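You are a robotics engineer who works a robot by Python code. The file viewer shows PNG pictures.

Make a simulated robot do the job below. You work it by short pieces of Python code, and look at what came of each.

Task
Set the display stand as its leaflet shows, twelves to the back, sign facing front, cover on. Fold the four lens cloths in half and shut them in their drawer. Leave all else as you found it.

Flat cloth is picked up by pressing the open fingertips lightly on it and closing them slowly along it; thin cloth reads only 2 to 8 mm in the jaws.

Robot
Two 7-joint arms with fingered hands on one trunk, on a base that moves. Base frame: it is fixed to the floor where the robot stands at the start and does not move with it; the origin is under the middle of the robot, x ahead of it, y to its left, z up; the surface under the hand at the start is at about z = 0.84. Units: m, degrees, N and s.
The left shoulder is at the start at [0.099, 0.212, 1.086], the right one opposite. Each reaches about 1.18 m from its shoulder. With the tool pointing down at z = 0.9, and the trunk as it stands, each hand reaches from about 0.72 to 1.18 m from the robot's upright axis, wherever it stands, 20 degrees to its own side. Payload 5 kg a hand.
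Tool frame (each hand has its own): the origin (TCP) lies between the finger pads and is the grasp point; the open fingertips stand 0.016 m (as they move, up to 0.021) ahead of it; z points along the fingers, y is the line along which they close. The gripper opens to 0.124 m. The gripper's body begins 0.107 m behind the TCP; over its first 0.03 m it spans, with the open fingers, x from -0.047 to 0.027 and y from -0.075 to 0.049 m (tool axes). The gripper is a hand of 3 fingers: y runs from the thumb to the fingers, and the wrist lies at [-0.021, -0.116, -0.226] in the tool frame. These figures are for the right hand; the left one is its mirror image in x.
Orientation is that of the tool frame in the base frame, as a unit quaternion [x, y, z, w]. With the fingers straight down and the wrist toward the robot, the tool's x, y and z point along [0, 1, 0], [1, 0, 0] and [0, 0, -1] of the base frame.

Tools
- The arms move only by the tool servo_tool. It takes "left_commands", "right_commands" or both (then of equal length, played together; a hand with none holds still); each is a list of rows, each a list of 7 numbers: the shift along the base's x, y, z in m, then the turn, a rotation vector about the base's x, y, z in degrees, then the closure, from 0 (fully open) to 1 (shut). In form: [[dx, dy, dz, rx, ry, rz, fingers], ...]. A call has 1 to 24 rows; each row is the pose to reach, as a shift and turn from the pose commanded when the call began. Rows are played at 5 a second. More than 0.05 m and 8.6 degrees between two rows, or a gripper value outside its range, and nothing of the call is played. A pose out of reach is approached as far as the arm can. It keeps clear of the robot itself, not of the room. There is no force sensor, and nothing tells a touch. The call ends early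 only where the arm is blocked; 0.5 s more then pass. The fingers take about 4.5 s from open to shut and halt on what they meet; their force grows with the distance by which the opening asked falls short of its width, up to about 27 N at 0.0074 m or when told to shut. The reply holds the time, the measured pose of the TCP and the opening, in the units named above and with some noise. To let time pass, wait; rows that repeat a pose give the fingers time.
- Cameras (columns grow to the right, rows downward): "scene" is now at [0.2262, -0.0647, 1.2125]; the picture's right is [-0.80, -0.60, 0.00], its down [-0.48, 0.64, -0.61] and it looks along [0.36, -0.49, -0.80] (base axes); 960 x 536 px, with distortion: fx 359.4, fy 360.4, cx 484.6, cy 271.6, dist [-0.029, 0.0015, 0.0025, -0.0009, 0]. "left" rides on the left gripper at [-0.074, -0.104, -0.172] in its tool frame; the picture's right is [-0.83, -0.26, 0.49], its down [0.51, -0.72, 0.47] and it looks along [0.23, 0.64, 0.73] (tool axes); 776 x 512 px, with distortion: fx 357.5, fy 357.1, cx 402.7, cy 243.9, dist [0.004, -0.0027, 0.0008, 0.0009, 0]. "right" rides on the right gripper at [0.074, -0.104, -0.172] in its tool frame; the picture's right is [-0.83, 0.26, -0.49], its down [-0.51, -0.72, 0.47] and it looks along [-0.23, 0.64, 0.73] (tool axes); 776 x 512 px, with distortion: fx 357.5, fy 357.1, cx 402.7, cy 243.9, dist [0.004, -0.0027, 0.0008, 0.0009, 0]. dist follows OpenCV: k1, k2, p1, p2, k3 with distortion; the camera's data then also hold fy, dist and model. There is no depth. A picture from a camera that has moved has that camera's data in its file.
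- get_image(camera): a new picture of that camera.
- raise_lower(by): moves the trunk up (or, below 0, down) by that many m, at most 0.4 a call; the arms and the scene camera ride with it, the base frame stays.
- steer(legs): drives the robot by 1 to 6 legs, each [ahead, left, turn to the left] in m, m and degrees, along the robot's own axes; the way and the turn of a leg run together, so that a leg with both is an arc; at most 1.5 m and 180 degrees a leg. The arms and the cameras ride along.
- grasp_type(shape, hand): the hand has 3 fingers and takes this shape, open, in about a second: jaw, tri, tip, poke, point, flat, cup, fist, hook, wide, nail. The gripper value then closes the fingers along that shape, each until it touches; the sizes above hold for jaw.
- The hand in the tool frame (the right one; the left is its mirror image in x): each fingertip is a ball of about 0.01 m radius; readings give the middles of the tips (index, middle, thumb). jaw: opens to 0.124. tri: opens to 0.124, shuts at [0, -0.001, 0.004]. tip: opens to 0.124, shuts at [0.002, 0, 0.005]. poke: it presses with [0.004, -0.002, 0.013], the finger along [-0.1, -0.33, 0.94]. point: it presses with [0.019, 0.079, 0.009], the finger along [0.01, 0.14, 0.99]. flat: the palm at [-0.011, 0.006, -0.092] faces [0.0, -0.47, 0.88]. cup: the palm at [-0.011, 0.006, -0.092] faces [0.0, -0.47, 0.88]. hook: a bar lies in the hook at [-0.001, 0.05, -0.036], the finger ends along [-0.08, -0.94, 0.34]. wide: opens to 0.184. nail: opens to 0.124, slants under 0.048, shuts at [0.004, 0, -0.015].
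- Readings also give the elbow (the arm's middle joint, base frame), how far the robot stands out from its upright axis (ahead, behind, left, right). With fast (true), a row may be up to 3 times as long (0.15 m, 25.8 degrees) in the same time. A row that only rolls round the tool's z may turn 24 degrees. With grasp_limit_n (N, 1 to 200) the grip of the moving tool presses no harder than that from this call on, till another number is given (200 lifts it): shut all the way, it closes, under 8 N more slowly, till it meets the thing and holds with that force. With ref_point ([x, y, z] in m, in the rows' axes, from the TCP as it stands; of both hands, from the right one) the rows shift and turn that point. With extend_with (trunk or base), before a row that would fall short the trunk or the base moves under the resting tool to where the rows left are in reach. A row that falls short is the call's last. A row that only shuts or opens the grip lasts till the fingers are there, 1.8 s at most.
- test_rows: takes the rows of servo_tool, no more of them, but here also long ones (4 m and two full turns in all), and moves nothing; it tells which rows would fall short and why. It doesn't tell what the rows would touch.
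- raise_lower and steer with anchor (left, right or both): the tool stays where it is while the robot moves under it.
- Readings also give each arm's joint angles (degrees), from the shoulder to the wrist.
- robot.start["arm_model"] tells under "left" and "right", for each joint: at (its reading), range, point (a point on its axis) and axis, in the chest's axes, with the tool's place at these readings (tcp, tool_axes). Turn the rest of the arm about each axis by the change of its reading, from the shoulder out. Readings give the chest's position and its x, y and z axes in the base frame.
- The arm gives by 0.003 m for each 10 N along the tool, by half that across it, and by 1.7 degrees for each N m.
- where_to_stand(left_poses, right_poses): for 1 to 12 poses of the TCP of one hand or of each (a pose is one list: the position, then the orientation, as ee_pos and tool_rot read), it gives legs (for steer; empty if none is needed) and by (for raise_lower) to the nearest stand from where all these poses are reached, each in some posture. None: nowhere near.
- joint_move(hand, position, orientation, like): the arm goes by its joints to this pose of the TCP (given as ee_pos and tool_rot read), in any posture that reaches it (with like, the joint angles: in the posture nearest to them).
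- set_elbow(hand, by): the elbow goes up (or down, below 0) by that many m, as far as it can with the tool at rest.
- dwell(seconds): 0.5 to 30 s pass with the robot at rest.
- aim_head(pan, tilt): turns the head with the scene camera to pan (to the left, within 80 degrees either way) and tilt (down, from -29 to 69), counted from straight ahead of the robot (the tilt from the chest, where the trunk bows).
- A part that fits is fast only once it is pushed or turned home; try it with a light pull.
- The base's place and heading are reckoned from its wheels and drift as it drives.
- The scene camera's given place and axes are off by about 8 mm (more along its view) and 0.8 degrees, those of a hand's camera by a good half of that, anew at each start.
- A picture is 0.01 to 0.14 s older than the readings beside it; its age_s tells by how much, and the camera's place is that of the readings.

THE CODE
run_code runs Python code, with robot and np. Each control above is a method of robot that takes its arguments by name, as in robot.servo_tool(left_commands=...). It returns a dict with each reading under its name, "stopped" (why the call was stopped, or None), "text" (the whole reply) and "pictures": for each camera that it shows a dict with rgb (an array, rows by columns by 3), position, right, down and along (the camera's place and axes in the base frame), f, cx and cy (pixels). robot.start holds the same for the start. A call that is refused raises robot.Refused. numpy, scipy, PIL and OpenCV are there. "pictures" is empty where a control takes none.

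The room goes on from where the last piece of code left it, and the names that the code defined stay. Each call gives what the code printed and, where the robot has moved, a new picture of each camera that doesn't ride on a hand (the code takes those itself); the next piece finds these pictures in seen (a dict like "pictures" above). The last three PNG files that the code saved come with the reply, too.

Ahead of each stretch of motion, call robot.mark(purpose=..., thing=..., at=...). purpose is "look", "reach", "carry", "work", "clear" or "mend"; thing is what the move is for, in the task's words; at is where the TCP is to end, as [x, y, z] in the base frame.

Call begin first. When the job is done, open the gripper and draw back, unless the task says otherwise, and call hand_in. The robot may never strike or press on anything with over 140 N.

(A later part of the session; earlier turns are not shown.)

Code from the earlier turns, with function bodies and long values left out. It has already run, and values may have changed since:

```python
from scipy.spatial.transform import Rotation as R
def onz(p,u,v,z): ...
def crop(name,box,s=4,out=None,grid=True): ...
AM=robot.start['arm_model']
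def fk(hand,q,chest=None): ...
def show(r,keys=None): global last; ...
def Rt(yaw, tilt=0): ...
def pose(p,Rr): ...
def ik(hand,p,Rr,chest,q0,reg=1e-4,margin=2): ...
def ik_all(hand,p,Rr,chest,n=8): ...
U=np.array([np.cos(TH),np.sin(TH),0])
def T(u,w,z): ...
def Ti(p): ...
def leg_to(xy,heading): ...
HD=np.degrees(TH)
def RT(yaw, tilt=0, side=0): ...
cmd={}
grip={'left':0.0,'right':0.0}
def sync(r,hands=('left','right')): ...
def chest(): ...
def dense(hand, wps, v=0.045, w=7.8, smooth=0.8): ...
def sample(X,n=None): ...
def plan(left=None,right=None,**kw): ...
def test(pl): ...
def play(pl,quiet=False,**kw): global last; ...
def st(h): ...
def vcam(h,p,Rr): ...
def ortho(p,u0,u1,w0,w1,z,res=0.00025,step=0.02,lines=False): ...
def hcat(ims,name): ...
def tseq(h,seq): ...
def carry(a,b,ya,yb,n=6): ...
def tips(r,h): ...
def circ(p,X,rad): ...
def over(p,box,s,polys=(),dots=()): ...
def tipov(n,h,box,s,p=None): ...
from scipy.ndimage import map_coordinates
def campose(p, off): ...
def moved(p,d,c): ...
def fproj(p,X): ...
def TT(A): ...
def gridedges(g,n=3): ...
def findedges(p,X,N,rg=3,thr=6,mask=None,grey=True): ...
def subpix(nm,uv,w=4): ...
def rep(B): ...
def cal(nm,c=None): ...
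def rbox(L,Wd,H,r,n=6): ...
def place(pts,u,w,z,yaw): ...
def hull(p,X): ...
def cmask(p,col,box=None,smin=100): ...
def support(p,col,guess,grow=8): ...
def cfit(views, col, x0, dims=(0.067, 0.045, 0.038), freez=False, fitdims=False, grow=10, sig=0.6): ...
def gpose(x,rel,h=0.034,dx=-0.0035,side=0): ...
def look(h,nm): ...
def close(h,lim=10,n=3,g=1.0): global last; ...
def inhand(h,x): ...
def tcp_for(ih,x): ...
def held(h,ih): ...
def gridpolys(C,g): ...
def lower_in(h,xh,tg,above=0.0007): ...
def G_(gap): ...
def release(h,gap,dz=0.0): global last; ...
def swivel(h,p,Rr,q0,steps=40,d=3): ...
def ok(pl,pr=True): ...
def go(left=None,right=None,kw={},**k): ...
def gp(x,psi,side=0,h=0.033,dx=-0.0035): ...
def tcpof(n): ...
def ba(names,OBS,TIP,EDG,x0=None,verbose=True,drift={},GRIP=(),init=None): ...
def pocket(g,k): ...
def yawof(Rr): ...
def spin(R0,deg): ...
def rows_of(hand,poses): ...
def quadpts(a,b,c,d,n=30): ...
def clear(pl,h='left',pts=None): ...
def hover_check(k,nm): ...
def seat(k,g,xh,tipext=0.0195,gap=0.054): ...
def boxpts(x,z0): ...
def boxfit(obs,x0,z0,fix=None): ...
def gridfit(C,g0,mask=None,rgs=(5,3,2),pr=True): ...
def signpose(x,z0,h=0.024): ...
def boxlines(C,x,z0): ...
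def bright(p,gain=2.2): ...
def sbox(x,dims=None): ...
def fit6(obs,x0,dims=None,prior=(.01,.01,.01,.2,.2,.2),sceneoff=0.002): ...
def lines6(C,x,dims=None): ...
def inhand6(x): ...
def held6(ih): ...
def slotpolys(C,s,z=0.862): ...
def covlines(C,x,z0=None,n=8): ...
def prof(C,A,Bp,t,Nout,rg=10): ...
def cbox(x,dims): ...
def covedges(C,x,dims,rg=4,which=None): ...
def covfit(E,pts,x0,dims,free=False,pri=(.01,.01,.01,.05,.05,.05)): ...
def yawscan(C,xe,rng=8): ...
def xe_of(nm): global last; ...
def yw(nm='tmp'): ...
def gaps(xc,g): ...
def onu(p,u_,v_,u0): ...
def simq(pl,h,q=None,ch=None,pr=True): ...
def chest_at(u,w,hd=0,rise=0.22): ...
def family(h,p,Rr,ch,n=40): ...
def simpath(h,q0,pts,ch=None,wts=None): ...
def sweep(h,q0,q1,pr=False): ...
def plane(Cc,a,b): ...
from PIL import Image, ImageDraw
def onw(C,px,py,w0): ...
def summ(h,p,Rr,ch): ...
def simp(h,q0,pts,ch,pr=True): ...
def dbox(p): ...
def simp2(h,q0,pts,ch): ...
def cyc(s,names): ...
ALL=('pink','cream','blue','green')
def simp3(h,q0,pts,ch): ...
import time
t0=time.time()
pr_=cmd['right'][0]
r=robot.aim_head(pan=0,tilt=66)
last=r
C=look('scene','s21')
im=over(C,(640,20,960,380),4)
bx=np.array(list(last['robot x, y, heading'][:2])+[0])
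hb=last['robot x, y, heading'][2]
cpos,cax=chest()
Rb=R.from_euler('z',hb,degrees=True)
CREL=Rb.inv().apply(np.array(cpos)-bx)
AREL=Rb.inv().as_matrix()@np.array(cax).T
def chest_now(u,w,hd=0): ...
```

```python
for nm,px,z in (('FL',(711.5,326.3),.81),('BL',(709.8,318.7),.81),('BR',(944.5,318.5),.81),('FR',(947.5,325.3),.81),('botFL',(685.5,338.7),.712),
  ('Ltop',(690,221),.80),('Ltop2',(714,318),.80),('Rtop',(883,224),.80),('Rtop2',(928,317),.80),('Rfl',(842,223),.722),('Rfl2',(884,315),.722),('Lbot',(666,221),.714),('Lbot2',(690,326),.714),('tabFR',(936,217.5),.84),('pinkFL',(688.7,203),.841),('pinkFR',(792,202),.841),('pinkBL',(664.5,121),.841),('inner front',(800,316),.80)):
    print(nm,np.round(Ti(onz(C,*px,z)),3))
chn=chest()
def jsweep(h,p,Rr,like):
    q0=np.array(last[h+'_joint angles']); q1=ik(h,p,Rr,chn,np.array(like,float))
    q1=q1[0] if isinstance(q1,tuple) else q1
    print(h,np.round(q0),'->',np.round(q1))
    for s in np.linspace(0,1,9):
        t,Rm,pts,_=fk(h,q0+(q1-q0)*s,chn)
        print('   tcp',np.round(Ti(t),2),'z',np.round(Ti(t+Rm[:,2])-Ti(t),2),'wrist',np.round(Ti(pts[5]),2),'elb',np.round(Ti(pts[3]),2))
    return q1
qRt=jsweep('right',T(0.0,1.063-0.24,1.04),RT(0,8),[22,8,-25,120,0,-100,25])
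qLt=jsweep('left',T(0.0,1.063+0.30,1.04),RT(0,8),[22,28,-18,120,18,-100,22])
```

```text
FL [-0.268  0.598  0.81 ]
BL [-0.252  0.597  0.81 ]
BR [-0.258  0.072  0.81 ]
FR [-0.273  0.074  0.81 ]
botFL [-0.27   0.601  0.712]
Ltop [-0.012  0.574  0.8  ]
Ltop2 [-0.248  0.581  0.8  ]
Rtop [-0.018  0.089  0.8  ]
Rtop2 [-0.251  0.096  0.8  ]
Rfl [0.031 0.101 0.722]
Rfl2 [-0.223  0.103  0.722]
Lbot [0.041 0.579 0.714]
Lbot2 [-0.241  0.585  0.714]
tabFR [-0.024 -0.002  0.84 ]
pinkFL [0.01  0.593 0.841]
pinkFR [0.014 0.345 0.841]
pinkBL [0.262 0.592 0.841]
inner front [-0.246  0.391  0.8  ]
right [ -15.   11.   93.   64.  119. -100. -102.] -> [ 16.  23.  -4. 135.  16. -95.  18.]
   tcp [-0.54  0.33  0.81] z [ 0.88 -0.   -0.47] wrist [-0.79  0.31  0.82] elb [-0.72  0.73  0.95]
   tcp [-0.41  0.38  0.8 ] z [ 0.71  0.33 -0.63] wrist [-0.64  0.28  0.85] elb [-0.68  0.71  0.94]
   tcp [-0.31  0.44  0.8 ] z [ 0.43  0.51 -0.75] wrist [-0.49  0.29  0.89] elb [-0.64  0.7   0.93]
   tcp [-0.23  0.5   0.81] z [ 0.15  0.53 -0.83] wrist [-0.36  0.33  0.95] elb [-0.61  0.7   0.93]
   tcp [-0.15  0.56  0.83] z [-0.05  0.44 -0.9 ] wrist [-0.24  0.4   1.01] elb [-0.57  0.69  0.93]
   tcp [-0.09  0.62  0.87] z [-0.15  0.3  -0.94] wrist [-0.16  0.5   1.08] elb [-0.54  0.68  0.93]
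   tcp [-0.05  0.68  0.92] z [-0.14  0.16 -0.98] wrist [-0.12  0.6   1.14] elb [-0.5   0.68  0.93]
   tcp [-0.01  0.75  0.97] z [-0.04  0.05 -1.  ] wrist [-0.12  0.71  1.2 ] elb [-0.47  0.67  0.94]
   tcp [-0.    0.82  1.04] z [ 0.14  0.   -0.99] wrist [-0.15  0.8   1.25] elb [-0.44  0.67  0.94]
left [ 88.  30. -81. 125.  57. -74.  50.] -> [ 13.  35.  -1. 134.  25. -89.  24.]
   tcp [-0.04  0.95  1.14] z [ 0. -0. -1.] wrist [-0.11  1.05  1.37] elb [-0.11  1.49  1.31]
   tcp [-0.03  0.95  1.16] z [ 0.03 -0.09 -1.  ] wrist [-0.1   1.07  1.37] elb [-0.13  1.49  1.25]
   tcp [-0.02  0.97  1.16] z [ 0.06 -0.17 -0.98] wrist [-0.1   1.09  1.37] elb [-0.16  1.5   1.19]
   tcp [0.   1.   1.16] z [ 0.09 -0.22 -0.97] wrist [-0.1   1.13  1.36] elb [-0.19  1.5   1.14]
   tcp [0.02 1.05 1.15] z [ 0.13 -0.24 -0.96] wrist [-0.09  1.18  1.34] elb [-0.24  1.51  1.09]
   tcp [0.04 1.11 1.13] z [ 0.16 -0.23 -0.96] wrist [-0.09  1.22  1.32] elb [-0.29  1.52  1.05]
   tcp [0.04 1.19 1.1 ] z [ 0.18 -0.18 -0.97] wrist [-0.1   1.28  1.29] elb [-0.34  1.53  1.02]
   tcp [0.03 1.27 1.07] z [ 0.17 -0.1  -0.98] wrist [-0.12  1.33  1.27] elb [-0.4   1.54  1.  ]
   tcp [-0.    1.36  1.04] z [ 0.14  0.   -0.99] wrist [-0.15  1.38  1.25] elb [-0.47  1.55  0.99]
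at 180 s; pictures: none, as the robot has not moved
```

```python
US,WS=-0.51,0.335
chf=chest_now(US,WS)
qRh=simp('right',[25,2,-28,101,-7,-83,29],[('pink',T(0.137,0.37,0.86),RT(0)),('hover',T(0.10,0.37,1.01),RT(0))],chf)
qLh=simp('left',[21,25,-18,107,15,-77,24],[('pink',T(0.137,0.566,0.86),RT(0)),('hover',T(0.10,0.566,1.01),RT(0))],chf)
du,dw=-0.546-US,1.0632-WS
pRh=T(0.10+du,0.37+dw,1.01); pLh=T(0.10+du,0.566+dw,1.01)
qLt=jsweep('left',pLh,RT(0),qLh)
q0=np.array(last['right_joint angles']); 
way=[]
for s,dz in ((0.12,0.11),(0.25,0.18),(0.4,0.2),(0.55,0.18),(0.7,0.13),(0.85,0.07),(1,0)):
    t,Rm,pts,_=fk('right',q0+(qRh-q0)*s,chn)
    way.append(('%.2f'%s,t+np.array([0,0,dz]),R.from_matrix(Rm))); print(np.round(Ti(way[-1][1]),3),np.round(Ti(t+Rm[:,2])-Ti(t),2))
simp('right',q0,way,chn); print(np.round(qRh))
```

```text
right pink     [ 25.   1. -30. 101.  -8. -83.  29.] elb [-0.33  0.13  0.93] margin 24 minw 0.13 err 0.0001
  right hover    [  30.   -1.  -29.  115.   -8. -103.   26.] elb [-0.29  0.15  0.95] margin 12 minw 0.13 err 0.0000
  left pink     [ 20.  26. -17. 108.  16. -76.  24.] elb [-0.37  0.75  0.96] margin 36 minw 0.74 err 0.0001
  left hover    [ 26.  28. -14. 122.  21. -95.  26.] elb [-0.33  0.77  0.99] margin 20 minw 0.75 err 0.0000
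left [ 88.  30. -81. 125.  57. -74.  50.] -> [ 26.  28. -14. 122.  21. -95.  26.]
   tcp [-0.04  0.95  1.14] z [ 0. -0. -1.] wrist [-0.11  1.05  1.37] elb [-0.11  1.49  1.31]
   tcp [-0.02  0.95  1.15] z [ 0.04 -0.06 -1.  ] wrist [-0.1   1.06  1.37] elb [-0.13  1.49  1.26]
   tcp [0.   0.96 1.16] z [ 0.07 -0.11 -0.99] wrist [-0.09  1.08  1.37] elb [-0.14  1.49  1.21]
   tcp [0.03 0.99 1.16] z [ 0.1  -0.13 -0.99] wrist [-0.07  1.1   1.36] elb [-0.17  1.49  1.16]
   tcp [0.05 1.03 1.15] z [ 0.12 -0.14 -0.98] wrist [-0.06  1.13  1.35] elb [-0.2   1.49  1.12]
   tcp [0.07 1.08 1.12] z [ 0.12 -0.13 -0.98] wrist [-0.05  1.17  1.33] elb [-0.23  1.49  1.08]
   tcp [0.08 1.14 1.09] z [ 0.1  -0.1  -0.99] wrist [-0.04  1.22  1.3 ] elb [-0.27  1.49  1.04]
   tcp [0.08 1.21 1.05] z [ 0.07 -0.05 -1.  ] wrist [-0.04  1.26  1.27] elb [-0.32  1.49  1.01]
   tcp [0.06 1.29 1.01] z [ 0.  0. -1.] wrist [-0.05  1.32  1.24] elb [-0.37  1.5   0.99]
[-0.401  0.43   0.857] [ 0.68  0.42 -0.6 ]
[-0.282  0.549  0.891] [ 0.3   0.68 -0.67]
[-0.175  0.678  0.908] [-0.14  0.7  -0.71]
[-0.088  0.792  0.919] [-0.41  0.51 -0.76]
[-0.014  0.896  0.931] [-0.46  0.27 -0.85]
[0.042 0.997 0.963] [-0.31  0.09 -0.95]
[0.064 1.098 1.01 ] [ 0. -0. -1.]
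  right 0.12     [-15.   8.  77.  87. 111. -95. -73.] elb [-0.71  0.75  0.94] margin 16 minw 0.73 err 0.0000
  right 0.25     [-14.  11.  59. 101. 101. -94. -48.] elb [-0.69  0.73  0.94] margin 20 minw 0.73 err 0.0000
  right 0.40     [ -6.  19.  37. 108.  87. -95. -24.] elb [-0.62  0.68  0.94] margin 20 minw 0.68 err 0.0000
  right 0.55     [  8.  23.  14. 110.  71. -99.  -4.] elb [-0.5   0.65  0.94] margin 16 minw 0.65 err 0.0000
  right 0.70     [  23.   21.   -6.  110.   50. -103.   12.] elb [-0.39  0.68  0.95] margin 12 minw 0.66 err 0.0000
  right 0.85     [  33.   15.  -23.  111.   27. -105.   25.] elb [-0.31  0.74  0.97] margin 10 minw 0.69 err 0.0000
  right 1.00     [  36.    8.  -37.  115.    1. -104.   38.] elb [-0.29  0.81  0.97] margin 10 minw 0.75 err 0.0000
[  30.   -1.  -29.  115.   -8. -103.   26.]
at 180 s; pictures: none, as the robot has not moved
```

```python
from scipy.spatial.transform import Slerp
Rs=[w_[2] for w_ in way]
def var(k):
    R0=cmd['right'][1]; sl=Slerp([0,1],R.concatenate([R0,RT(0)]))
    pts=[(T(-0.42,0.43,0.91),0,0.12),(T(-0.27,0.58,0.97),1,0.3),(T(-0.14,0.75,1.0),2,0.52),(T(-0.03,0.93,1.02),4,0.8),(pRh,6,1.0)]
    out=[]
    for p,i,s in pts:
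        a=sl(s); b=Rs[i]
        out.append(('%d'%i,p,a*R.from_rotvec(k*(a.inv()*b).as_rotvec())))
    return out
for k in (0.4,0.7,1.0,1.3):
    print(k); simp('right',q0,var(k),chn)
```

```text
0.4
  right 0        [-15.   1.  84.  99. 112. -88. -76.] elb [-0.72  0.81  0.93] margin 17 minw 0.74 err 0.0000
  right 1        [-14.  -4.  67. 126.  90. -80. -50.] elb [-0.7   0.85  0.92] margin 18 minw 0.82 err 0.0000
  right 2        [ -4.  -2.  38. 140.  53. -88. -21.] elb [-0.61  0.85  0.9 ] margin 4 minw 0.85 err 0.0000
  right 4        [  17.   -4.    1.  133.    9. -109.   -1.] elb [-0.42  0.88  0.91] margin 2 minw 0.85 err 0.0000
  right 6        [  25.  -12.  -21.  115.  -18. -100.   13.] elb [-0.37  0.97  0.94] margin 7 minw 0.89 err 0.0000
0.7
  right 0        [-16.   4.  82.  96. 113. -91. -71.] elb [-0.73  0.78  0.94] margin 16 minw 0.74 err 0.0000
  right 1        [-15.   5.  63. 120.  96. -85. -42.] elb [-0.71  0.78  0.93] margin 24 minw 0.78 err 0.0000
  right 2        [ -5.  13.  35. 131.  71. -89. -11.] elb [-0.61  0.73  0.92] margin 13 minw 0.73 err 0.0000
  right 4        [  23.   15.   -6.  126.   37. -110.   19.] elb [-0.38  0.73  0.94] margin 5 minw 0.71 err 0.0000
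  right 6        [  34.    5.  -34.  115.   -2. -104.   34.] elb [-0.3   0.83  0.96] margin 6 minw 0.74 err 0.0000
1.0
  right 0        [-18.   8.  80.  93. 114. -95. -67.] elb [-0.73  0.75  0.95] margin 16 minw 0.73 err 0.0000
  right 1        [-16.  12.  59. 113. 103. -91. -37.] elb [-0.71  0.72  0.94] margin 21 minw 0.72 err 0.0000
  right 2        [ -3.  22.  30. 120.  87. -91.  -8.] elb [-0.59  0.66  0.94] margin 24 minw 0.66 err 0.0000
  right 4        [  29.   25.  -12.  117.   58. -107.   25.] elb [-0.35  0.65  0.98] margin 8 minw 0.63 err 0.0000
  right 6        [  40.   12.  -42.  115.    7. -103.   45.] elb [-0.26  0.77  0.99] margin 9 minw 0.66 err 0.0000
1.3
  right 0        [-18.  11.  77.  89. 116. -99. -64.] elb [-0.74  0.72  0.96] margin 16 minw 0.72 err 0.0000
  right 1        [-15.  18.  55. 105. 110. -97. -33.] elb [-0.69  0.68  0.96] margin 17 minw 0.68 err 0.0000
  right 2        [  1.  27.  24. 108. 101. -96.  -7.] elb [-0.56  0.62  0.96] margin 19 minw 0.62 err 0.0000
  right 4        [  34.   29.  -17.  107.   73. -107.   24.] elb [-0.32  0.63  1.01] margin 8 minw 0.60 err 0.0000
  right 6        [  44.   16.  -47.  115.   11. -102.   50.] elb [-0.24  0.74  1.02] margin 9 minw 0.63 err 0.0000
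at 180 s; pictures: none, as the robot has not moved
```

```python
robot.mark(purpose='reach',thing='pink lens cloth',at=[float(x) for x in pLh])
r=robot.joint_move(hand='left',position=[float(x) for x in pLh],orientation=[float(x) for x in RT(0).as_quat()],like=[float(x) for x in qLh])
last=r; sync(r,('left',)); print(r['stopped']); st('left')
GO=G_(0.056)
wp=[dict(p=p,R=Rr,g=g) for (n,p,Rr),g in zip(var(0.58),(0.9,0.8,0.7,GO,GO))]
pl=plan(right=wp); print(len(pl['right']), ok(pl)); simq(pl,'right')
```

```text
None
left t 183.5 T [0.0636 1.2938 1.0101] cmd [0.0636 1.2938 1.0101] yaw -0.2 rot err 0.0 gap 0.0504 q [31.3, 40.6, -24.8, 122.1, 28.8, -89.4, 38.0] elb [-0.3585  1.5746  1.0482]
25 True
   [ -15.   10.   92.   66.  119.  -99. -100.] [-0.72  0.73  0.95] 0.0
   [-16.   3.  83.  97. 112. -90. -73.] [-0.73  0.8   0.94] 0.0
   [-16.   1.  69. 119.  98. -84. -51.] [-0.72  0.81  0.93] 0.0
   [-11.   5.  49. 133.  76. -84. -26.] [-0.67  0.79  0.92] 0.0001
   [  4.  11.  19. 137.  45. -95.   1.] [-0.54  0.75  0.91] 0.0001
   [  24.    8.  -12.  127.   17. -108.   18.] [-0.38  0.79  0.93] 0.0
   [  31.    0.  -30.  115.   -7. -103.   28.] [-0.32  0.87  0.95] 0.0003
   [  31.    0.  -30.  115.   -7. -103.   28.] [-0.32  0.87  0.95] 0.0003
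at 184 s; pictures: scene
```

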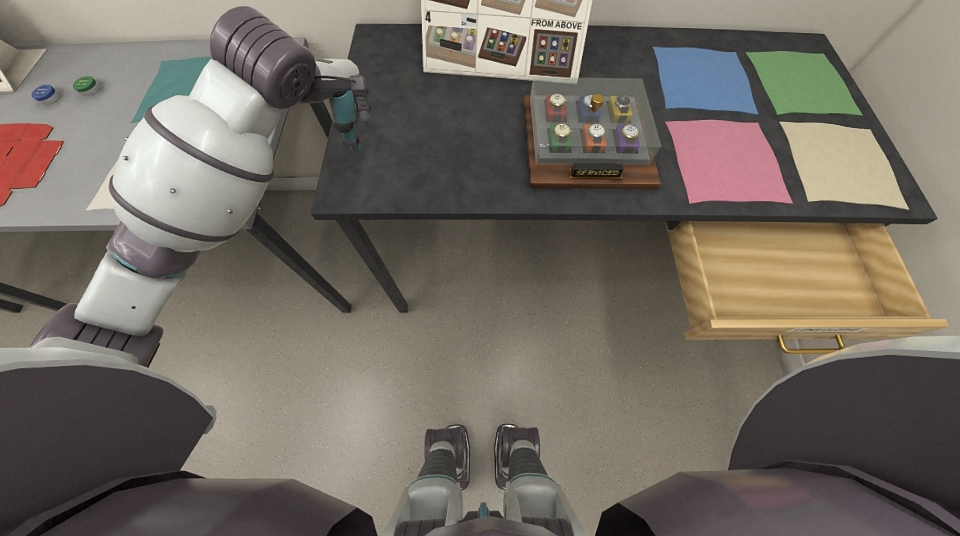

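```python
robot.mark(purpose='reach',thing='pink lens cloth',at=[float(x) for x in pRh])
r=play(pl); st('left'); print(last['stands out'], last['chest position'])
```

```text
right t 189.4 T [0.065  1.098  1.0094] cmd [0.064  1.0982 1.01  ] yaw -0.0 rot err 0.1 gap 0.0551 q [40.4, 12.3, -42.0, 114.7, 6.4, -103.2, 44.5] elb [-0.2626  0.773   0.9929]
left t 189.4 T [0.0632 1.2939 1.0092] cmd [0.0636 1.2938 1.0101] yaw -0.2 rot err 0.1 gap 0.0504 q [31.4, 40.6, -24.8, 122.1, 28.8, -89.4, 38.0] elb [-0.3586  1.5756  1.048 ]
[0.7, 0.26, 0.6, 0.37] [0.081, 0.4268, 1.3786]
at 189 s; pictures: scene
```

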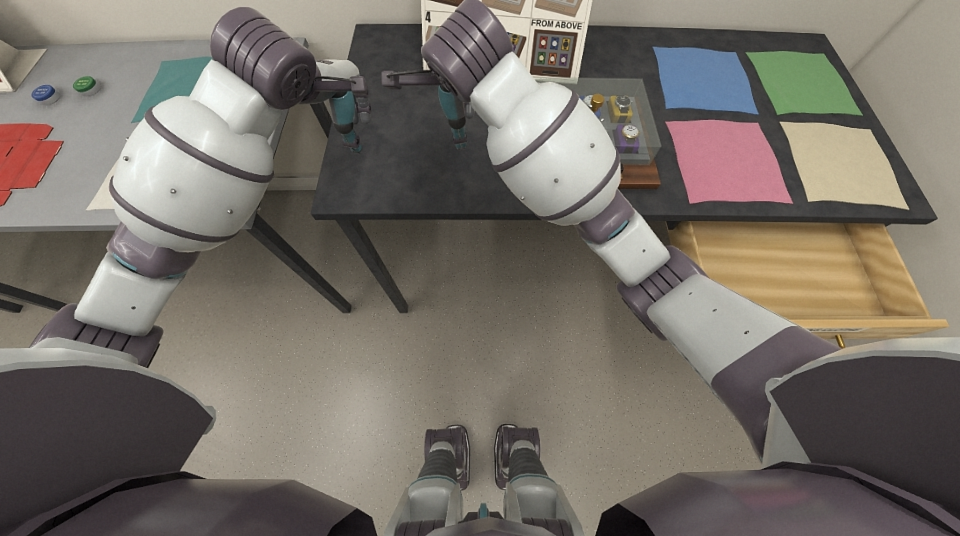

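```python
def cyc(s,names,wc=0.37):
    out=[]
    for nm,u,w in (('pink',0.139,0.463),('cream',0.137,0.162),('blue',0.43,0.441),('green',0.428,0.15)):
        if nm not in names: continue
        out+=[(nm,T(u,w+s*0.098,0.86),RT(0)),('lift',T(u-0.05,w+s*0.098,0.98),RT(0)),('above',T(-0.06,wc+s*0.098,0.97),RT(0,3)),('touch',T(-0.075,wc+s*0.098,0.82),RT(0,8)),('in',T(-0.16,wc+s*0.098,0.745),RT(0,12)),('out',T(-0.095,wc+s*0.098,0.87),RT(0,3)),('out2',T(-0.03,wc+s*0.098,0.91),RT(0,0))]
    return out
qr=last['right_joint angles']; ql=last['left_joint angles']
for u0,w0,hd in ((-0.51,0.335,0),(-0.505,0.38,-3),(-0.51,0.42,-8),(-0.51,0.46,-12),(-0.505,0.50,-15)):
    ch=chest_now(u0,w0,hd); print(u0,w0,hd)
    for wc in (0.335,0.39):
        print('  ',wc,simp3('right',qr,cyc(-1,ALL,wc),ch))
        print('  ',wc,simp3('left',ql,cyc(1,ALL,wc),ch))
```

```text
-0.51 0.335 0
   0.335 right [ 34.  14. -45. 101.   3. -84.  46.] elb [-0.27  0.03  0.97] mg 4 minflex 39 minw -0.21 err 0.0003 drawer 0.160
   0.335 left [ 26.  36. -30. 107.  20. -73.  36.] elb [-0.35  0.81  1.01] mg 4 minflex 28 minw 0.45 err 0.0003 drawer 0.158
   0.39 right [ 34.  14. -45. 101.   3. -84.  46.] elb [-0.27  0.03  0.97] mg 6 minflex 39 minw -0.21 err 0.0003 drawer 0.160
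   0.39 left [ 26.  36. -30. 107.  20. -73.  36.] elb [-0.35  0.81  1.01] mg 2 minflex 28 minw 0.45 err 0.0003 drawer 0.156
-0.505 0.38 -3
   0.335 right [ 34.  16. -44. 102.   5. -82.  43.] elb [-0.29  0.05  0.97] mg 3 minflex 40 minw -0.18 err 0.0003 drawer 0.159
   0.335 left [ 25.  35. -30. 110.  17. -75.  40.] elb [-0.32  0.84  1.  ] mg 4 minflex 28 minw 0.47 err 0.0003 drawer 0.163
   0.39 right [ 34.  16. -44. 102.   5. -82.  43.] elb [-0.29  0.05  0.97] mg 5 minflex 40 minw -0.18 err 0.0003 drawer 0.159
   0.39 left [ 25.  35. -30. 110.  17. -75.  40.] elb [-0.32  0.84  1.  ] mg 1 minflex 28 minw 0.47 err 0.0003 drawer 0.160
-0.51 0.42 -8
   0.335 right [ 35.  15. -45. 101.   8. -80.  39.] elb [-0.31  0.08  0.97] mg 6 minflex 25 minw -0.14 err 0.0003 drawer 0.168
   0.335 left [ 23.  36. -29. 111.  14. -78.  44.] elb [-0.3   0.87  1.  ] mg 4 minflex 25 minw 0.48 err 0.0003 drawer 0.170
   0.39 right [ 35.  15. -45. 101.   8. -80.  39.] elb [-0.31  0.08  0.97] mg 6 minflex 25 minw -0.14 err 0.0003 drawer 0.168
   0.39 left [ 23.  36. -29. 111.  14. -78.  44.] elb [-0.3   0.87  1.  ] mg 1 minflex 25 minw 0.48 err 0.0003 drawer 0.167
-0.51 0.46 -12
   0.335 right [ 36.  16. -45. 100.  10. -78.  36.] elb [-0.33  0.1   0.98] mg 0 minflex 2 minw -0.10 err 0.4113 drawer 0.172
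   0.335 left [ 22.  36. -29. 113.  12. -80.  48.] elb [-0.28  0.9   1.  ] mg 5 minflex 23 minw 0.50 err 0.0003 drawer 0.178
   0.39 right [ 36.  16. -45. 100.  10. -78.  36.] elb [-0.33  0.1   0.98] mg 0 minflex 2 minw -0.10 err 0.4137 drawer 0.158
   0.39 left [ 22.  36. -29. 113.  12. -80.  48.] elb [-0.28  0.9   1.  ] mg 2 minflex 23 minw 0.49 err 0.0003 drawer 0.175
-0.505 0.5 -15
   0.335 right [ 36.  17. -45. 100.  13. -76.  33.] elb [-0.35  0.12  0.98] mg 0 minflex 2 minw -0.06 err 0.4007 drawer 0.184
   0.335 left [ 22.  34. -29. 114.   9. -83.  51.] elb [-0.25  0.92  0.99] mg 2 minflex 18 minw 0.50 err 0.0003 drawer 0.185
   0.39 right [ 36.  17. -45. 100.  13. -76.  33.] elb [-0.35  0.12  0.98] mg 0 minflex 2 minw -0.06 err 0.4082 drawer 0.169
   0.39 left [ 22.  34. -29. 114.   9. -83.  51.] elb [-0.25  0.92  0.99] mg 3 minflex 18 minw 0.50 err 0.0003 drawer 0.183
at 189 s; pictures: none, as the robot has not moved
```

```python
US,WS,HS=-0.505,0.42,-8
lg=leg_to(T(US,WS,0)[:2],HD+HS); print(lg)
robot.mark(purpose='reach',thing='pink lens cloth',at=[float(x) for x in T(0.104,0.37,1.01)])
r=robot.set_elbow(hand='right',by=-0.03); last=r; print(r['stopped']); st('right')
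r=robot.steer(legs=[[float(x) for x in np.ravel(lg)]]); last=r; sync(r); print(r['stopped'],r['robot x, y, heading'],Ti(np.array(list(r['robot x, y, heading'][:2])+[0])))
st('left'); st('right')
C=look('scene','s22'); Cl=look('left','l22'); Cr=look('right','r22')
hcat([Image.fromarray(Cl['rgb']),Image.fromarray(Cr['rgb'])],'a')
```

```text
[0.08592089157750117, -0.6392247570367111, -8.0]
None
right t 190.4 T [0.0656 1.0979 1.0099] cmd [0.064  1.0982 1.01  ] yaw 0.1 rot err 0.4 gap 0.0551 q [35.3, 6.2, -35.4, 114.9, -0.3, -103.4, 35.7] elb [-0.2936  0.8202  0.9661]
None [-0.0412, -0.1998, -25.0] [-0.4961  0.4281  0.    ]
left t 196.4 T [0.14   0.5666 1.0103] cmd [0.14   0.5666 1.0103] yaw -8.2 rot err 0.0 gap 0.0504 q [31.5, 40.6, -24.8, 122.1, 28.8, -89.5, 38.0] elb [-0.2396  0.9043  1.0479]
right t 196.4 T [0.1146 0.3724 1.0101] cmd [0.1146 0.3724 1.0101] yaw -7.9 rot err 0.0 gap 0.0551 q [35.3, 6.2, -35.4, 114.9, -0.3, -103.4, 35.8] elb [-0.2785  0.1477  0.966 ]
at 196 s; pictures: scene, a.png
```

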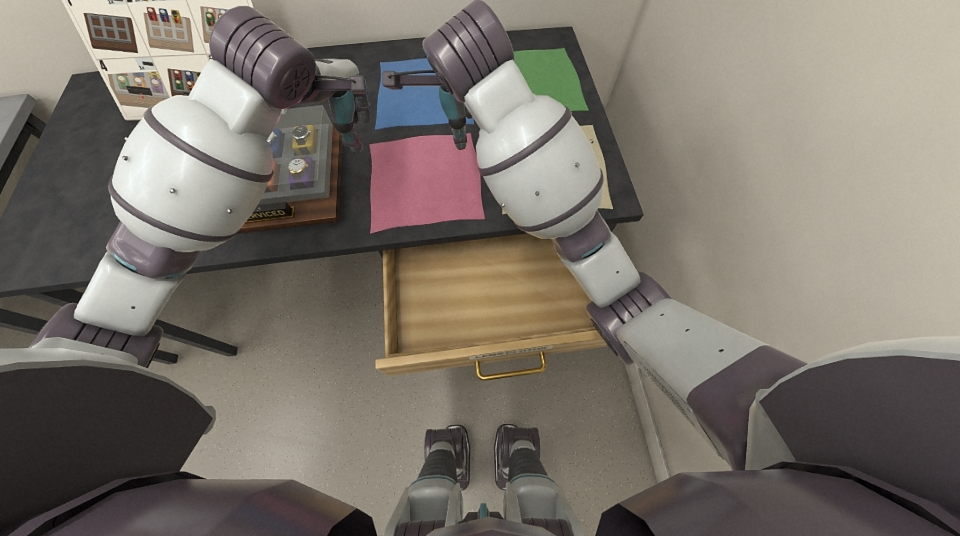

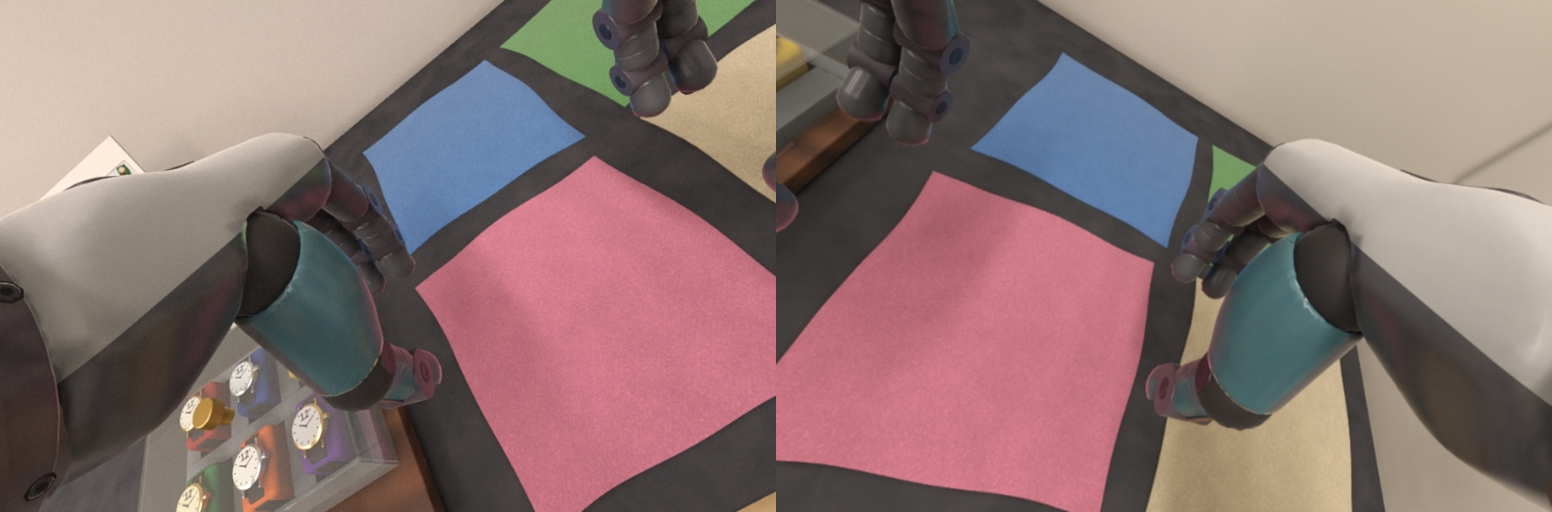

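```python
import cv2
HUE={'pink':(160,179,50),'blue':(98,118,70),'green':(40,70,60),'cream':(12,28,40)}
def cloth_mask(C,col):
    hsv=cv2.cvtColor(cv2.GaussianBlur(C['rgb'],(0,0),0.8),cv2.COLOR_RGB2HSV).astype(int)
    a,b,s=HUE[col]; m=(hsv[...,0]>=a)&(hsv[...,0]<=b)
    if col=='pink': m|=hsv[...,0]<=2
    m&=(hsv[...,1]>=s)&(hsv[...,2]>=(120 if col in('cream','pink') else 95))
    return m
def grid_mask(C,col,u0,u1,w0,w1,z,res=0.001):
    uu=np.arange(u0,u1,res); ww=np.arange(w0,w1,res)
    UU,WW=np.meshgrid(uu,ww,indexing='ij')
    X=TT(np.stack([UU.ravel(),WW.ravel(),np.full(UU.size,z)],1))
    px=fproj(C,X); m=cloth_mask(C,col).astype(float)
    v=map_coordinates(m,[px[:,1],px[:,0]],order=1,mode='constant',cval=-1).reshape(UU.shape)
    return uu,ww,v
def extent(C,col,uc,wc,z=0.841,pr=True,ws=(-0.1,-0.05,0,0.05,0.1),us=(-0.06,0,0.06)):
    uu,ww,v=grid_mask(C,col,uc-0.16,uc+0.16,wc-0.16,wc+0.16,z)
    def run(line,ax):
        i=len(line)//2
        idx=np.where(line>0.5)[0]
        if len(idx)<5: return (np.nan,np.nan)
        a,b=idx[0],idx[-1]
        return (ax[a]-0.0005 if a>0 and line[a-1]>=0 else np.nan, ax[b]+0.0005 if b<len(line)-1 and line[b+1]>=0 else np.nan)
    A=[run(v[:,np.argmin(abs(ww-wc-d))],uu) for d in ws]; B=[run(v[np.argmin(abs(uu-uc-d))],ww) for d in us]
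    if pr: print('  u front/back at w',np.round(wc+np.array(ws),3),np.round(A,4).tolist(),'\n  w right/left',np.round(B,4).tolist())
    return np.array(A),np.array(B)
for nm,Cx in (('scene',C),('left',Cl),('right',Cr)):
    print(nm); extent(Cx,'pink',0.139,0.463)
ims=[ortho(Cx,-0.04,0.32,0.28,0.64,0.841,res=0.0006,step=0.04,lines=True) for Cx in (C,Cl,Cr)]
hcat(ims,'a')
```

```text
scene
  u front/back at w [0.363 0.413 0.463 0.513 0.563] [[0.0185, 0.2215], [0.0235, 0.2715], [0.0225, 0.2755], [0.0225, 0.2715], [0.0215, 0.2685]] 
  w right/left [[0.3455, 0.5915], [0.3385, 0.5905], [0.3395, 0.5875]]
left
  u front/back at w [0.363 0.413 0.463 0.513 0.563] [[nan, 0.2685], [0.0255, 0.2715], [0.0245, 0.2775], [0.0255, 0.2735], [nan, 0.2705]] 
  w right/left [[nan, 0.5905], [0.3385, 0.5905], [0.3395, 0.5855]]
right
  u front/back at w [0.363 0.413 0.463 0.513 0.563] [[nan, 0.2645], [0.0215, 0.2685], [0.0195, 0.2725], [0.0205, 0.2665], [nan, 0.2635]] 
  w right/left [[0.3375, 0.5835], [0.3315, 0.5835], [0.3345, 0.5805]]
at 196 s; pictures: a.png
```

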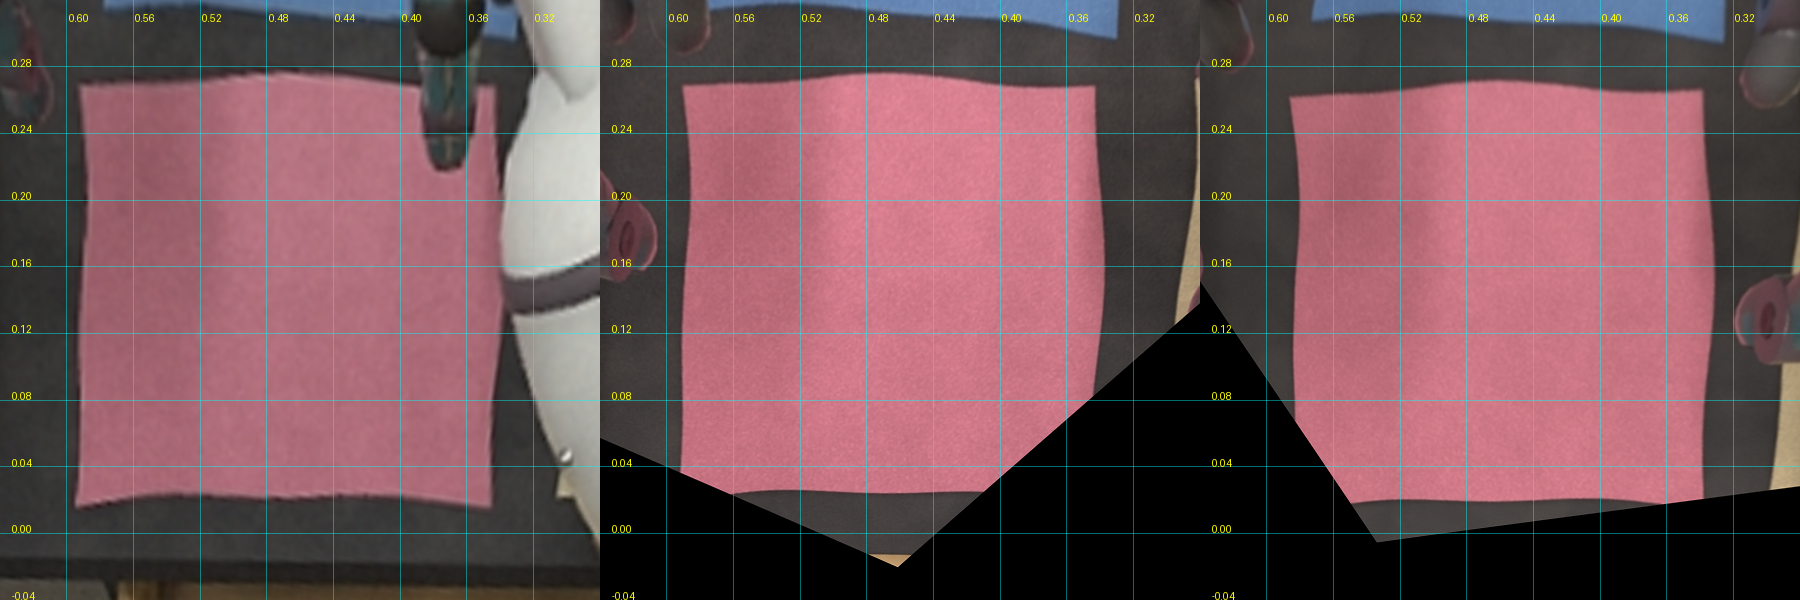

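```python
PL=np.array([0.1485,0.562]); PR=np.array([0.1425,0.3595])
robot.mark(purpose='reach',thing='pink lens cloth',at=[float(x) for x in T(*PL,0.857)])
go(left=[dict(p=T(*PL,0.90),R=RT(0),g=GO),dict(p=T(*PL,0.866),R=RT(0),g=GO,v=0.018)],right=[dict(p=T(*PR,0.90),R=RT(0),g=GO),dict(p=T(*PR,0.866),R=RT(0),g=GO,v=0.018)])
def tl():
    for h in ('left','right'):
        p=Ti(np.array(last[h+'_ee_pos'])); c=Ti(cmd[h][0]); Rr=R.from_quat(last[h+'_tool_rot'])
        print(h,'lag mm',np.round((p-c)*1000,1),'z',round(p[2],4),'gap',last[h+'_finger_gap'],'rot',np.round(np.degrees((Rr*cmd[h][1].inv()).as_rotvec()),1),'tips',np.round([Ti(t) for t in tips(last,h)],4).tolist())
tl()
Cl=look('left','l23'); Cr=look('right','r23')
hcat([Image.fromarray(Cl['rgb']),Image.fromarray(Cr['rgb'])],'a')
for nm,Cx in (('left',Cl),('right',Cr)):
    print(nm); extent(Cx,'pink',0.139,0.463)
```

```text
left t 198.2 T [0.1482 0.5634 0.8656] cmd [0.1485 0.562  0.866 ] yaw -0.2 rot err 0.3 gap 0.0551 q [23.0, 36.0, -28.8, 112.5, 14.6, -78.4, 44.4] elb [-0.2883  0.8781  1.002 ]
right t 198.2 T [0.1431 0.3606 0.8659] cmd [0.1425 0.3595 0.866 ] yaw -0.3 rot err 0.4 gap 0.0551 q [33.0, 14.8, -42.3, 103.0, 6.4, -81.6, 37.3] elb [-0.3104  0.0836  0.9641]
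left lag mm [-0.3  1.4 -0.4] z 0.8656 gap 0.0551 rot [-0.1  0.2 -0.2] tips [[0.1853, 0.5541, 0.86], [0.1844, 0.5792, 0.8605], [0.1096, 0.5632, 0.8624]]
right lag mm [ 0.6  1.1 -0.1] z 0.8659 gap 0.0551 rot [-0.1  0.2 -0.3] tips [[0.1802, 0.3693, 0.8606], [0.1815, 0.3451, 0.8613], [0.1056, 0.3613, 0.8623]]
left
  u front/back at w [0.363 0.413 0.463 0.513 0.563] [[nan, 0.2665], [nan, 0.2705], [0.0245, 0.2755], [nan, 0.2715], [nan, 0.2685]] 
  w right/left [[nan, 0.5905], [nan, 0.5815], [0.3725, 0.5445]]
right
  u front/back at w [0.363 0.413 0.463 0.513 0.563] [[nan, 0.2625], [nan, 0.2655], [nan, 0.2695], [nan, 0.2645], [0.1205, 0.2605]] 
  w right/left [[0.3385, nan], [0.3515, nan], [0.3715, 0.5265]]
at 198 s; pictures: scene, a.png
```

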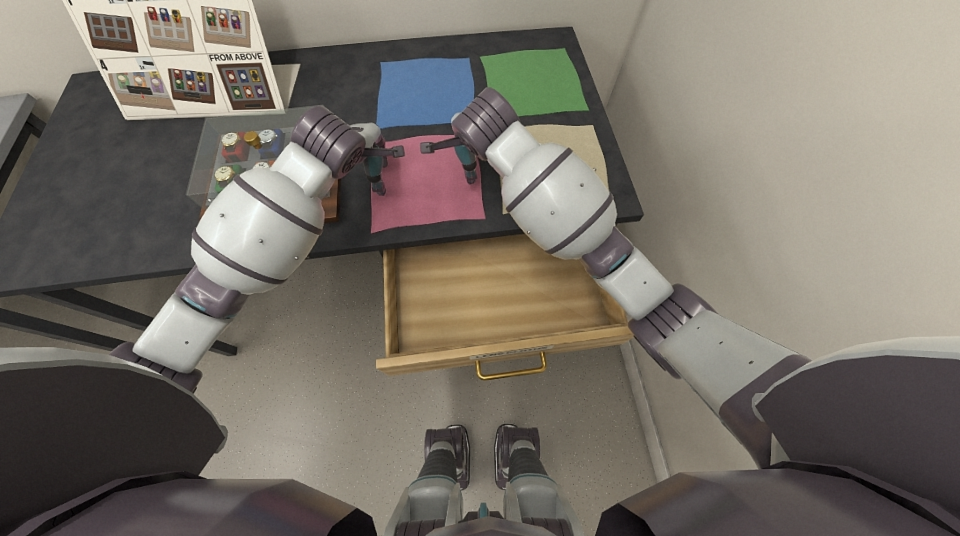

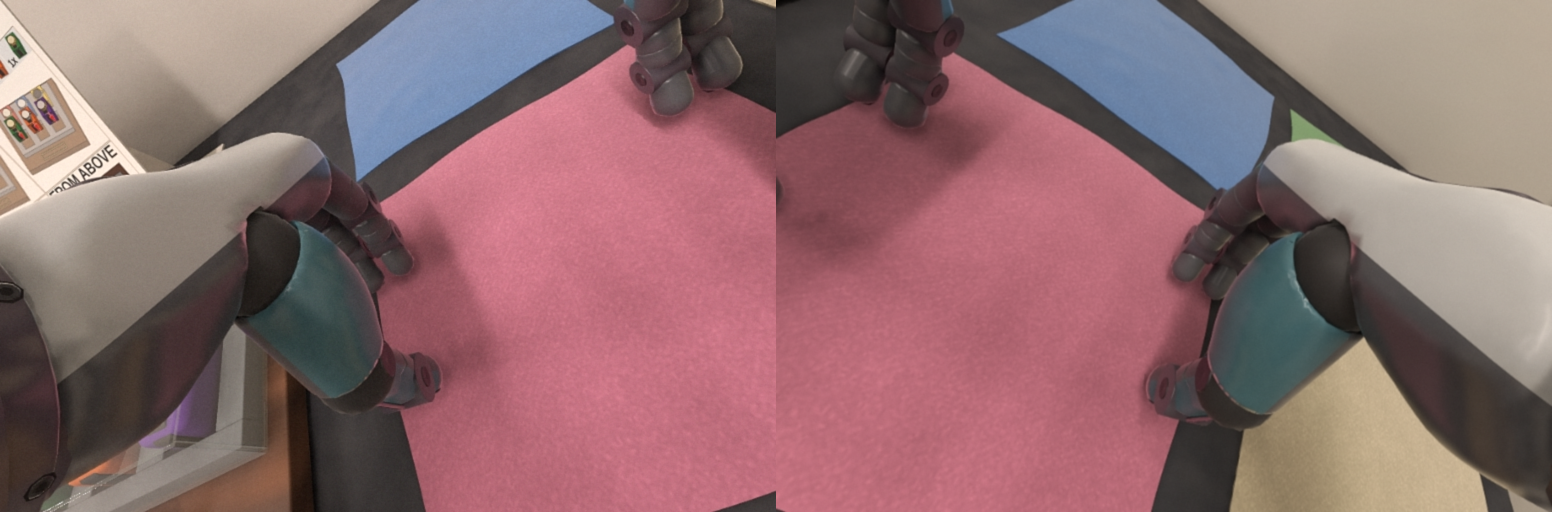

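```python
def rows2(dl,dr,gl=None,gr=None,n=1):
    gl=grip['left'] if gl is None else gl; gr=grip['right'] if gr is None else gr
    pl={'left':[(cmd['left'][0]+np.array(dl)*(i+1)/n,cmd['left'][1],gl) for i in range(n)],'right':[(cmd['right'][0]+np.array(dr)*(i+1)/n,cmd['right'][1],gr) for i in range(n)]}
    return pl
print(pl['right'][0])
def lagz(h): return last[h+'_ee_pos'][2]-cmd[h][0][2]
def tipz(h): return np.array(tips(last,h))[:,2]
```

```text
(array([-0.10372775, -0.2775928 ,  0.81865845]), Rotation.from_matrix(array([[ 0.28556863,  0.45481711,  0.8435591 ],
                            [ 0.95826947, -0.14749432, -0.24487764],
                            [ 0.01304563,  0.8782863 , -0.4779571 ]])), 0.9942637295509713)
at 198 s; pictures: none, as the robot has not moved
```

```python
r=play(rows2([0,0,-0.007],[0,0,-0.007]),quiet=True); tl()
r=play(rows2([0,0,-0.002],[0,0,-0.002]),quiet=True); tl()
```

```text
left lag mm [ 0.5  1.8 -0.4] z 0.8586 gap 0.0551 rot [-0.1  0.2 -0.2] tips [[0.1862, 0.5546, 0.853], [0.1852, 0.5797, 0.8535], [0.1104, 0.5636, 0.8554]]
right lag mm [0.7 1.5 0.5] z 0.8595 gap 0.0551 rot [-0.2  0.  -0.2] tips [[0.1803, 0.3697, 0.8543], [0.1816, 0.3455, 0.855], [0.1057, 0.3616, 0.8558]]
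left lag mm [-0.1  1.6 -0.9] z 0.8561 gap 0.0551 rot [-0.1  0.2 -0.2] tips [[0.1856, 0.5543, 0.8505], [0.1847, 0.5794, 0.851], [0.1098, 0.5634, 0.8529]]
right lag mm [ 0.4  1.6 -0.3] z 0.8567 gap 0.0551 rot [-0.2  0.  -0.2] tips [[0.1801, 0.3699, 0.8515], [0.1814, 0.3457, 0.8522], [0.1054, 0.3617, 0.853]]
at 199 s; pictures: scene
```

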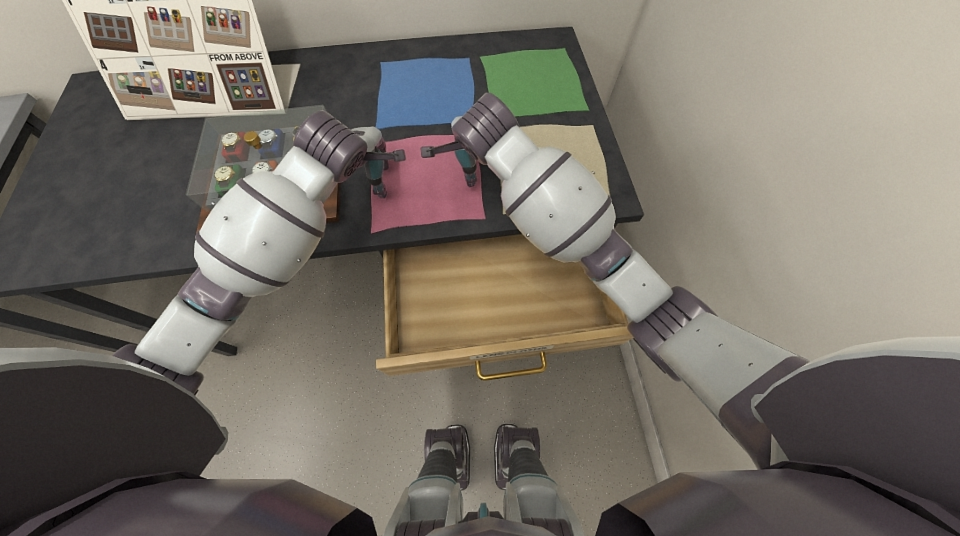

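```python
Cl0=look('left','l24'); Cr0=look('right','r24')
r=play(rows2([0,0,-0.003],[0,0,-0.003]),quiet=True); tl()
Cl=look('left','l25'); Cr=look('right','r25')
hcat([over(Cl,(330,200,480,440),3),over(Cl,(600,20,776,150),3),over(Cr,(40,20,216,150),3),over(Cr,(340,200,490,440),3)],'a')
```

```text
left lag mm [0.5 1.7 1.1] z 0.8551 gap 0.0551 rot [-0.2  0.  -0.2] tips [[0.1862, 0.5545, 0.8496], [0.1853, 0.5796, 0.8501], [0.1104, 0.5636, 0.8518]]
right lag mm [0.4 1.6 0. ] z 0.854 gap 0.0551 rot [-0.2  0.  -0.3] tips [[0.1801, 0.3698, 0.8488], [0.1813, 0.3456, 0.8495], [0.1054, 0.3618, 0.8503]]
at 200 s; pictures: scene, a.png
```

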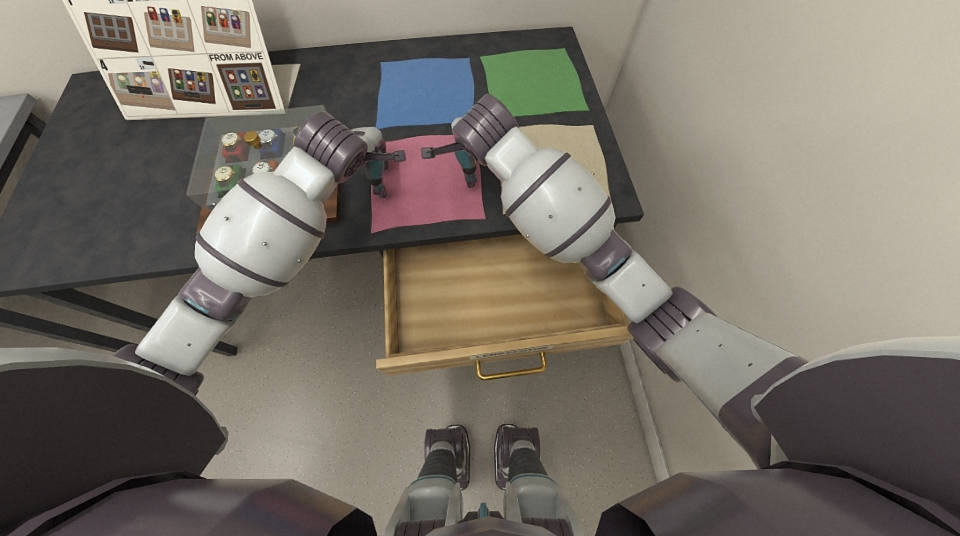

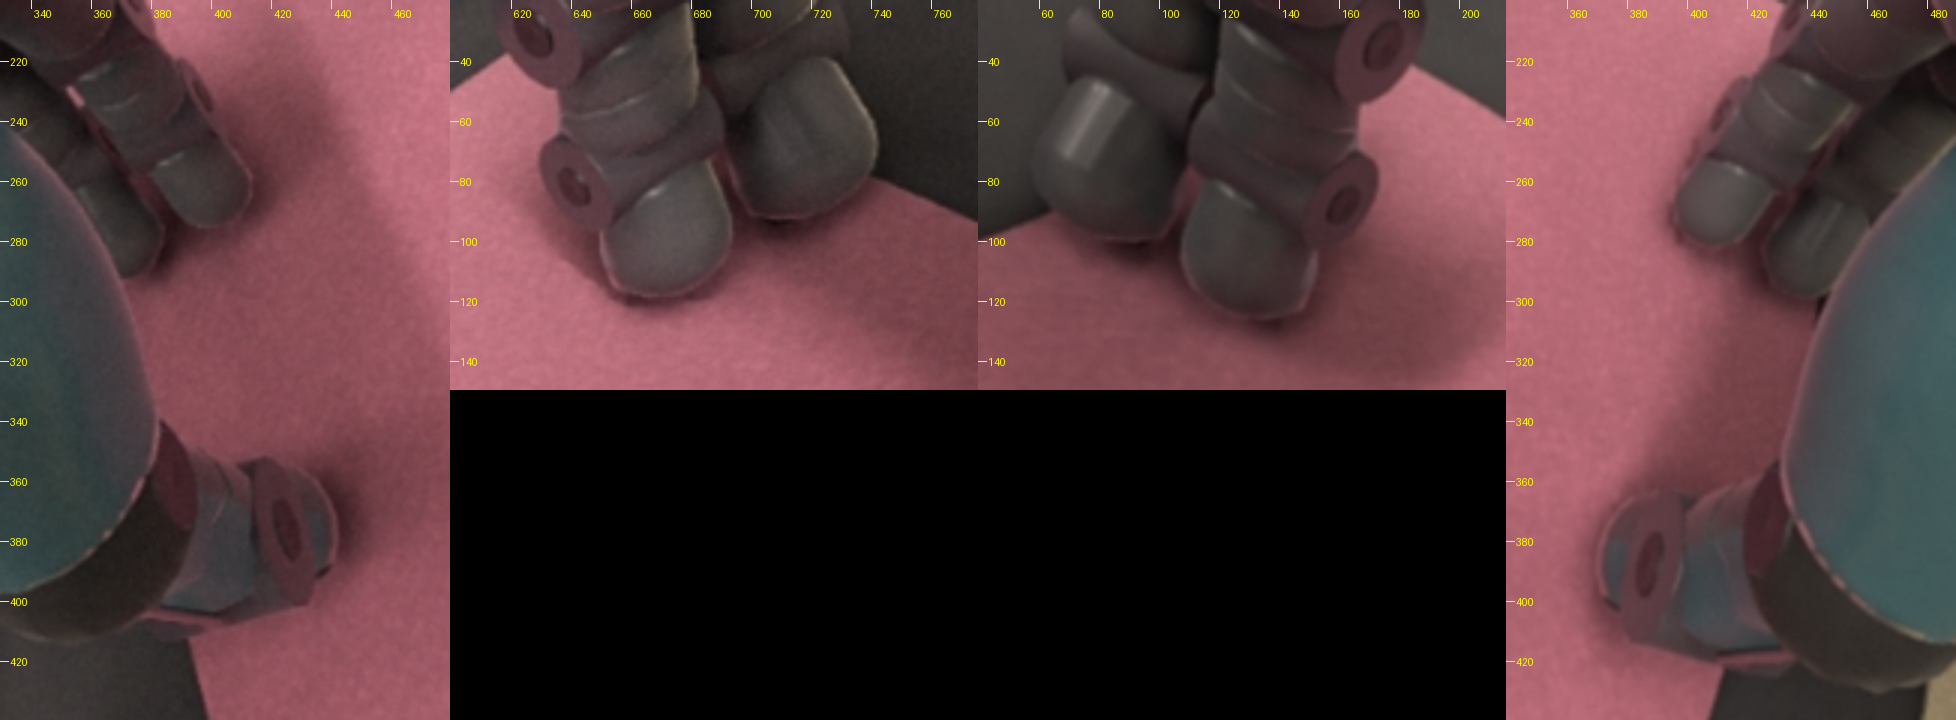

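```python
RP=RT(0,1.3)
pl={'left':[(T(*PL,0.8525),RP,GO)],'right':[(T(*PR,0.8510),RP,GO)]}
r=play(pl,quiet=True); tl()
```

```text
left lag mm [-0.7  1.4  2.4] z 0.8549 gap 0.0554 rot [-0.2  0.4 -0.2] tips [[0.185, 0.5541, 0.8501], [0.1844, 0.5789, 0.8503], [0.1099, 0.5638, 0.8506]]
right lag mm [-0.7  2.3  3.1] z 0.8541 gap 0.0551 rot [-0.3  0.4  0.3] tips [[0.1789, 0.3709, 0.8495], [0.1804, 0.3467, 0.8503], [0.104, 0.3609, 0.8503]]
at 200 s; pictures: scene
```

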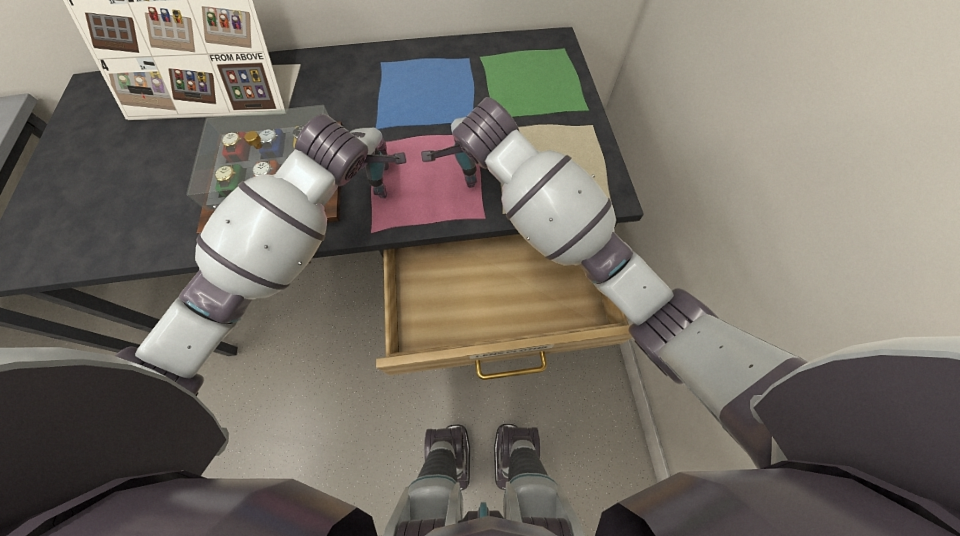

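```python
robot.mark(purpose='work',thing='pink lens cloth',at=[float(x) for x in T(*PL,0.8535)])
gs=np.linspace(GO,1.0,12)[1:]
zl=np.linspace(0.8530,0.8538,len(gs)); zr=np.linspace(0.8520,0.8528,len(gs))
pl={'left':[(T(*PL,z),RP,g) for z,g in zip(zl,gs)],'right':[(T(*PR,z),RP,g) for z,g in zip(zr,gs)]}
for h in pl: pl[h]+= [pl[h][-1]]*2
r=play(pl,quiet=True,grasp_limit_n=22); tl()
Cl=look('left','l26'); Cr=look('right','r26')
hcat([Image.fromarray(Cl['rgb']),Image.fromarray(Cr['rgb'])],'a')
```

```text
left lag mm [0.2 0.9 1.3] z 0.8551 gap 0.0058 rot [-0.3  0.2 -0.2] tips [[0.1605, 0.5541, 0.851], [0.1551, 0.5781, 0.8536], [0.1437, 0.5628, 0.8539]]
right lag mm [0.  1.2 1. ] z 0.8538 gap 0.0068 rot [-0.3  0.   0.1] tips [[0.1542, 0.3689, 0.8496], [0.1533, 0.345, 0.8509], [0.1363, 0.3622, 0.8525]]
at 206 s; pictures: scene, a.png
```

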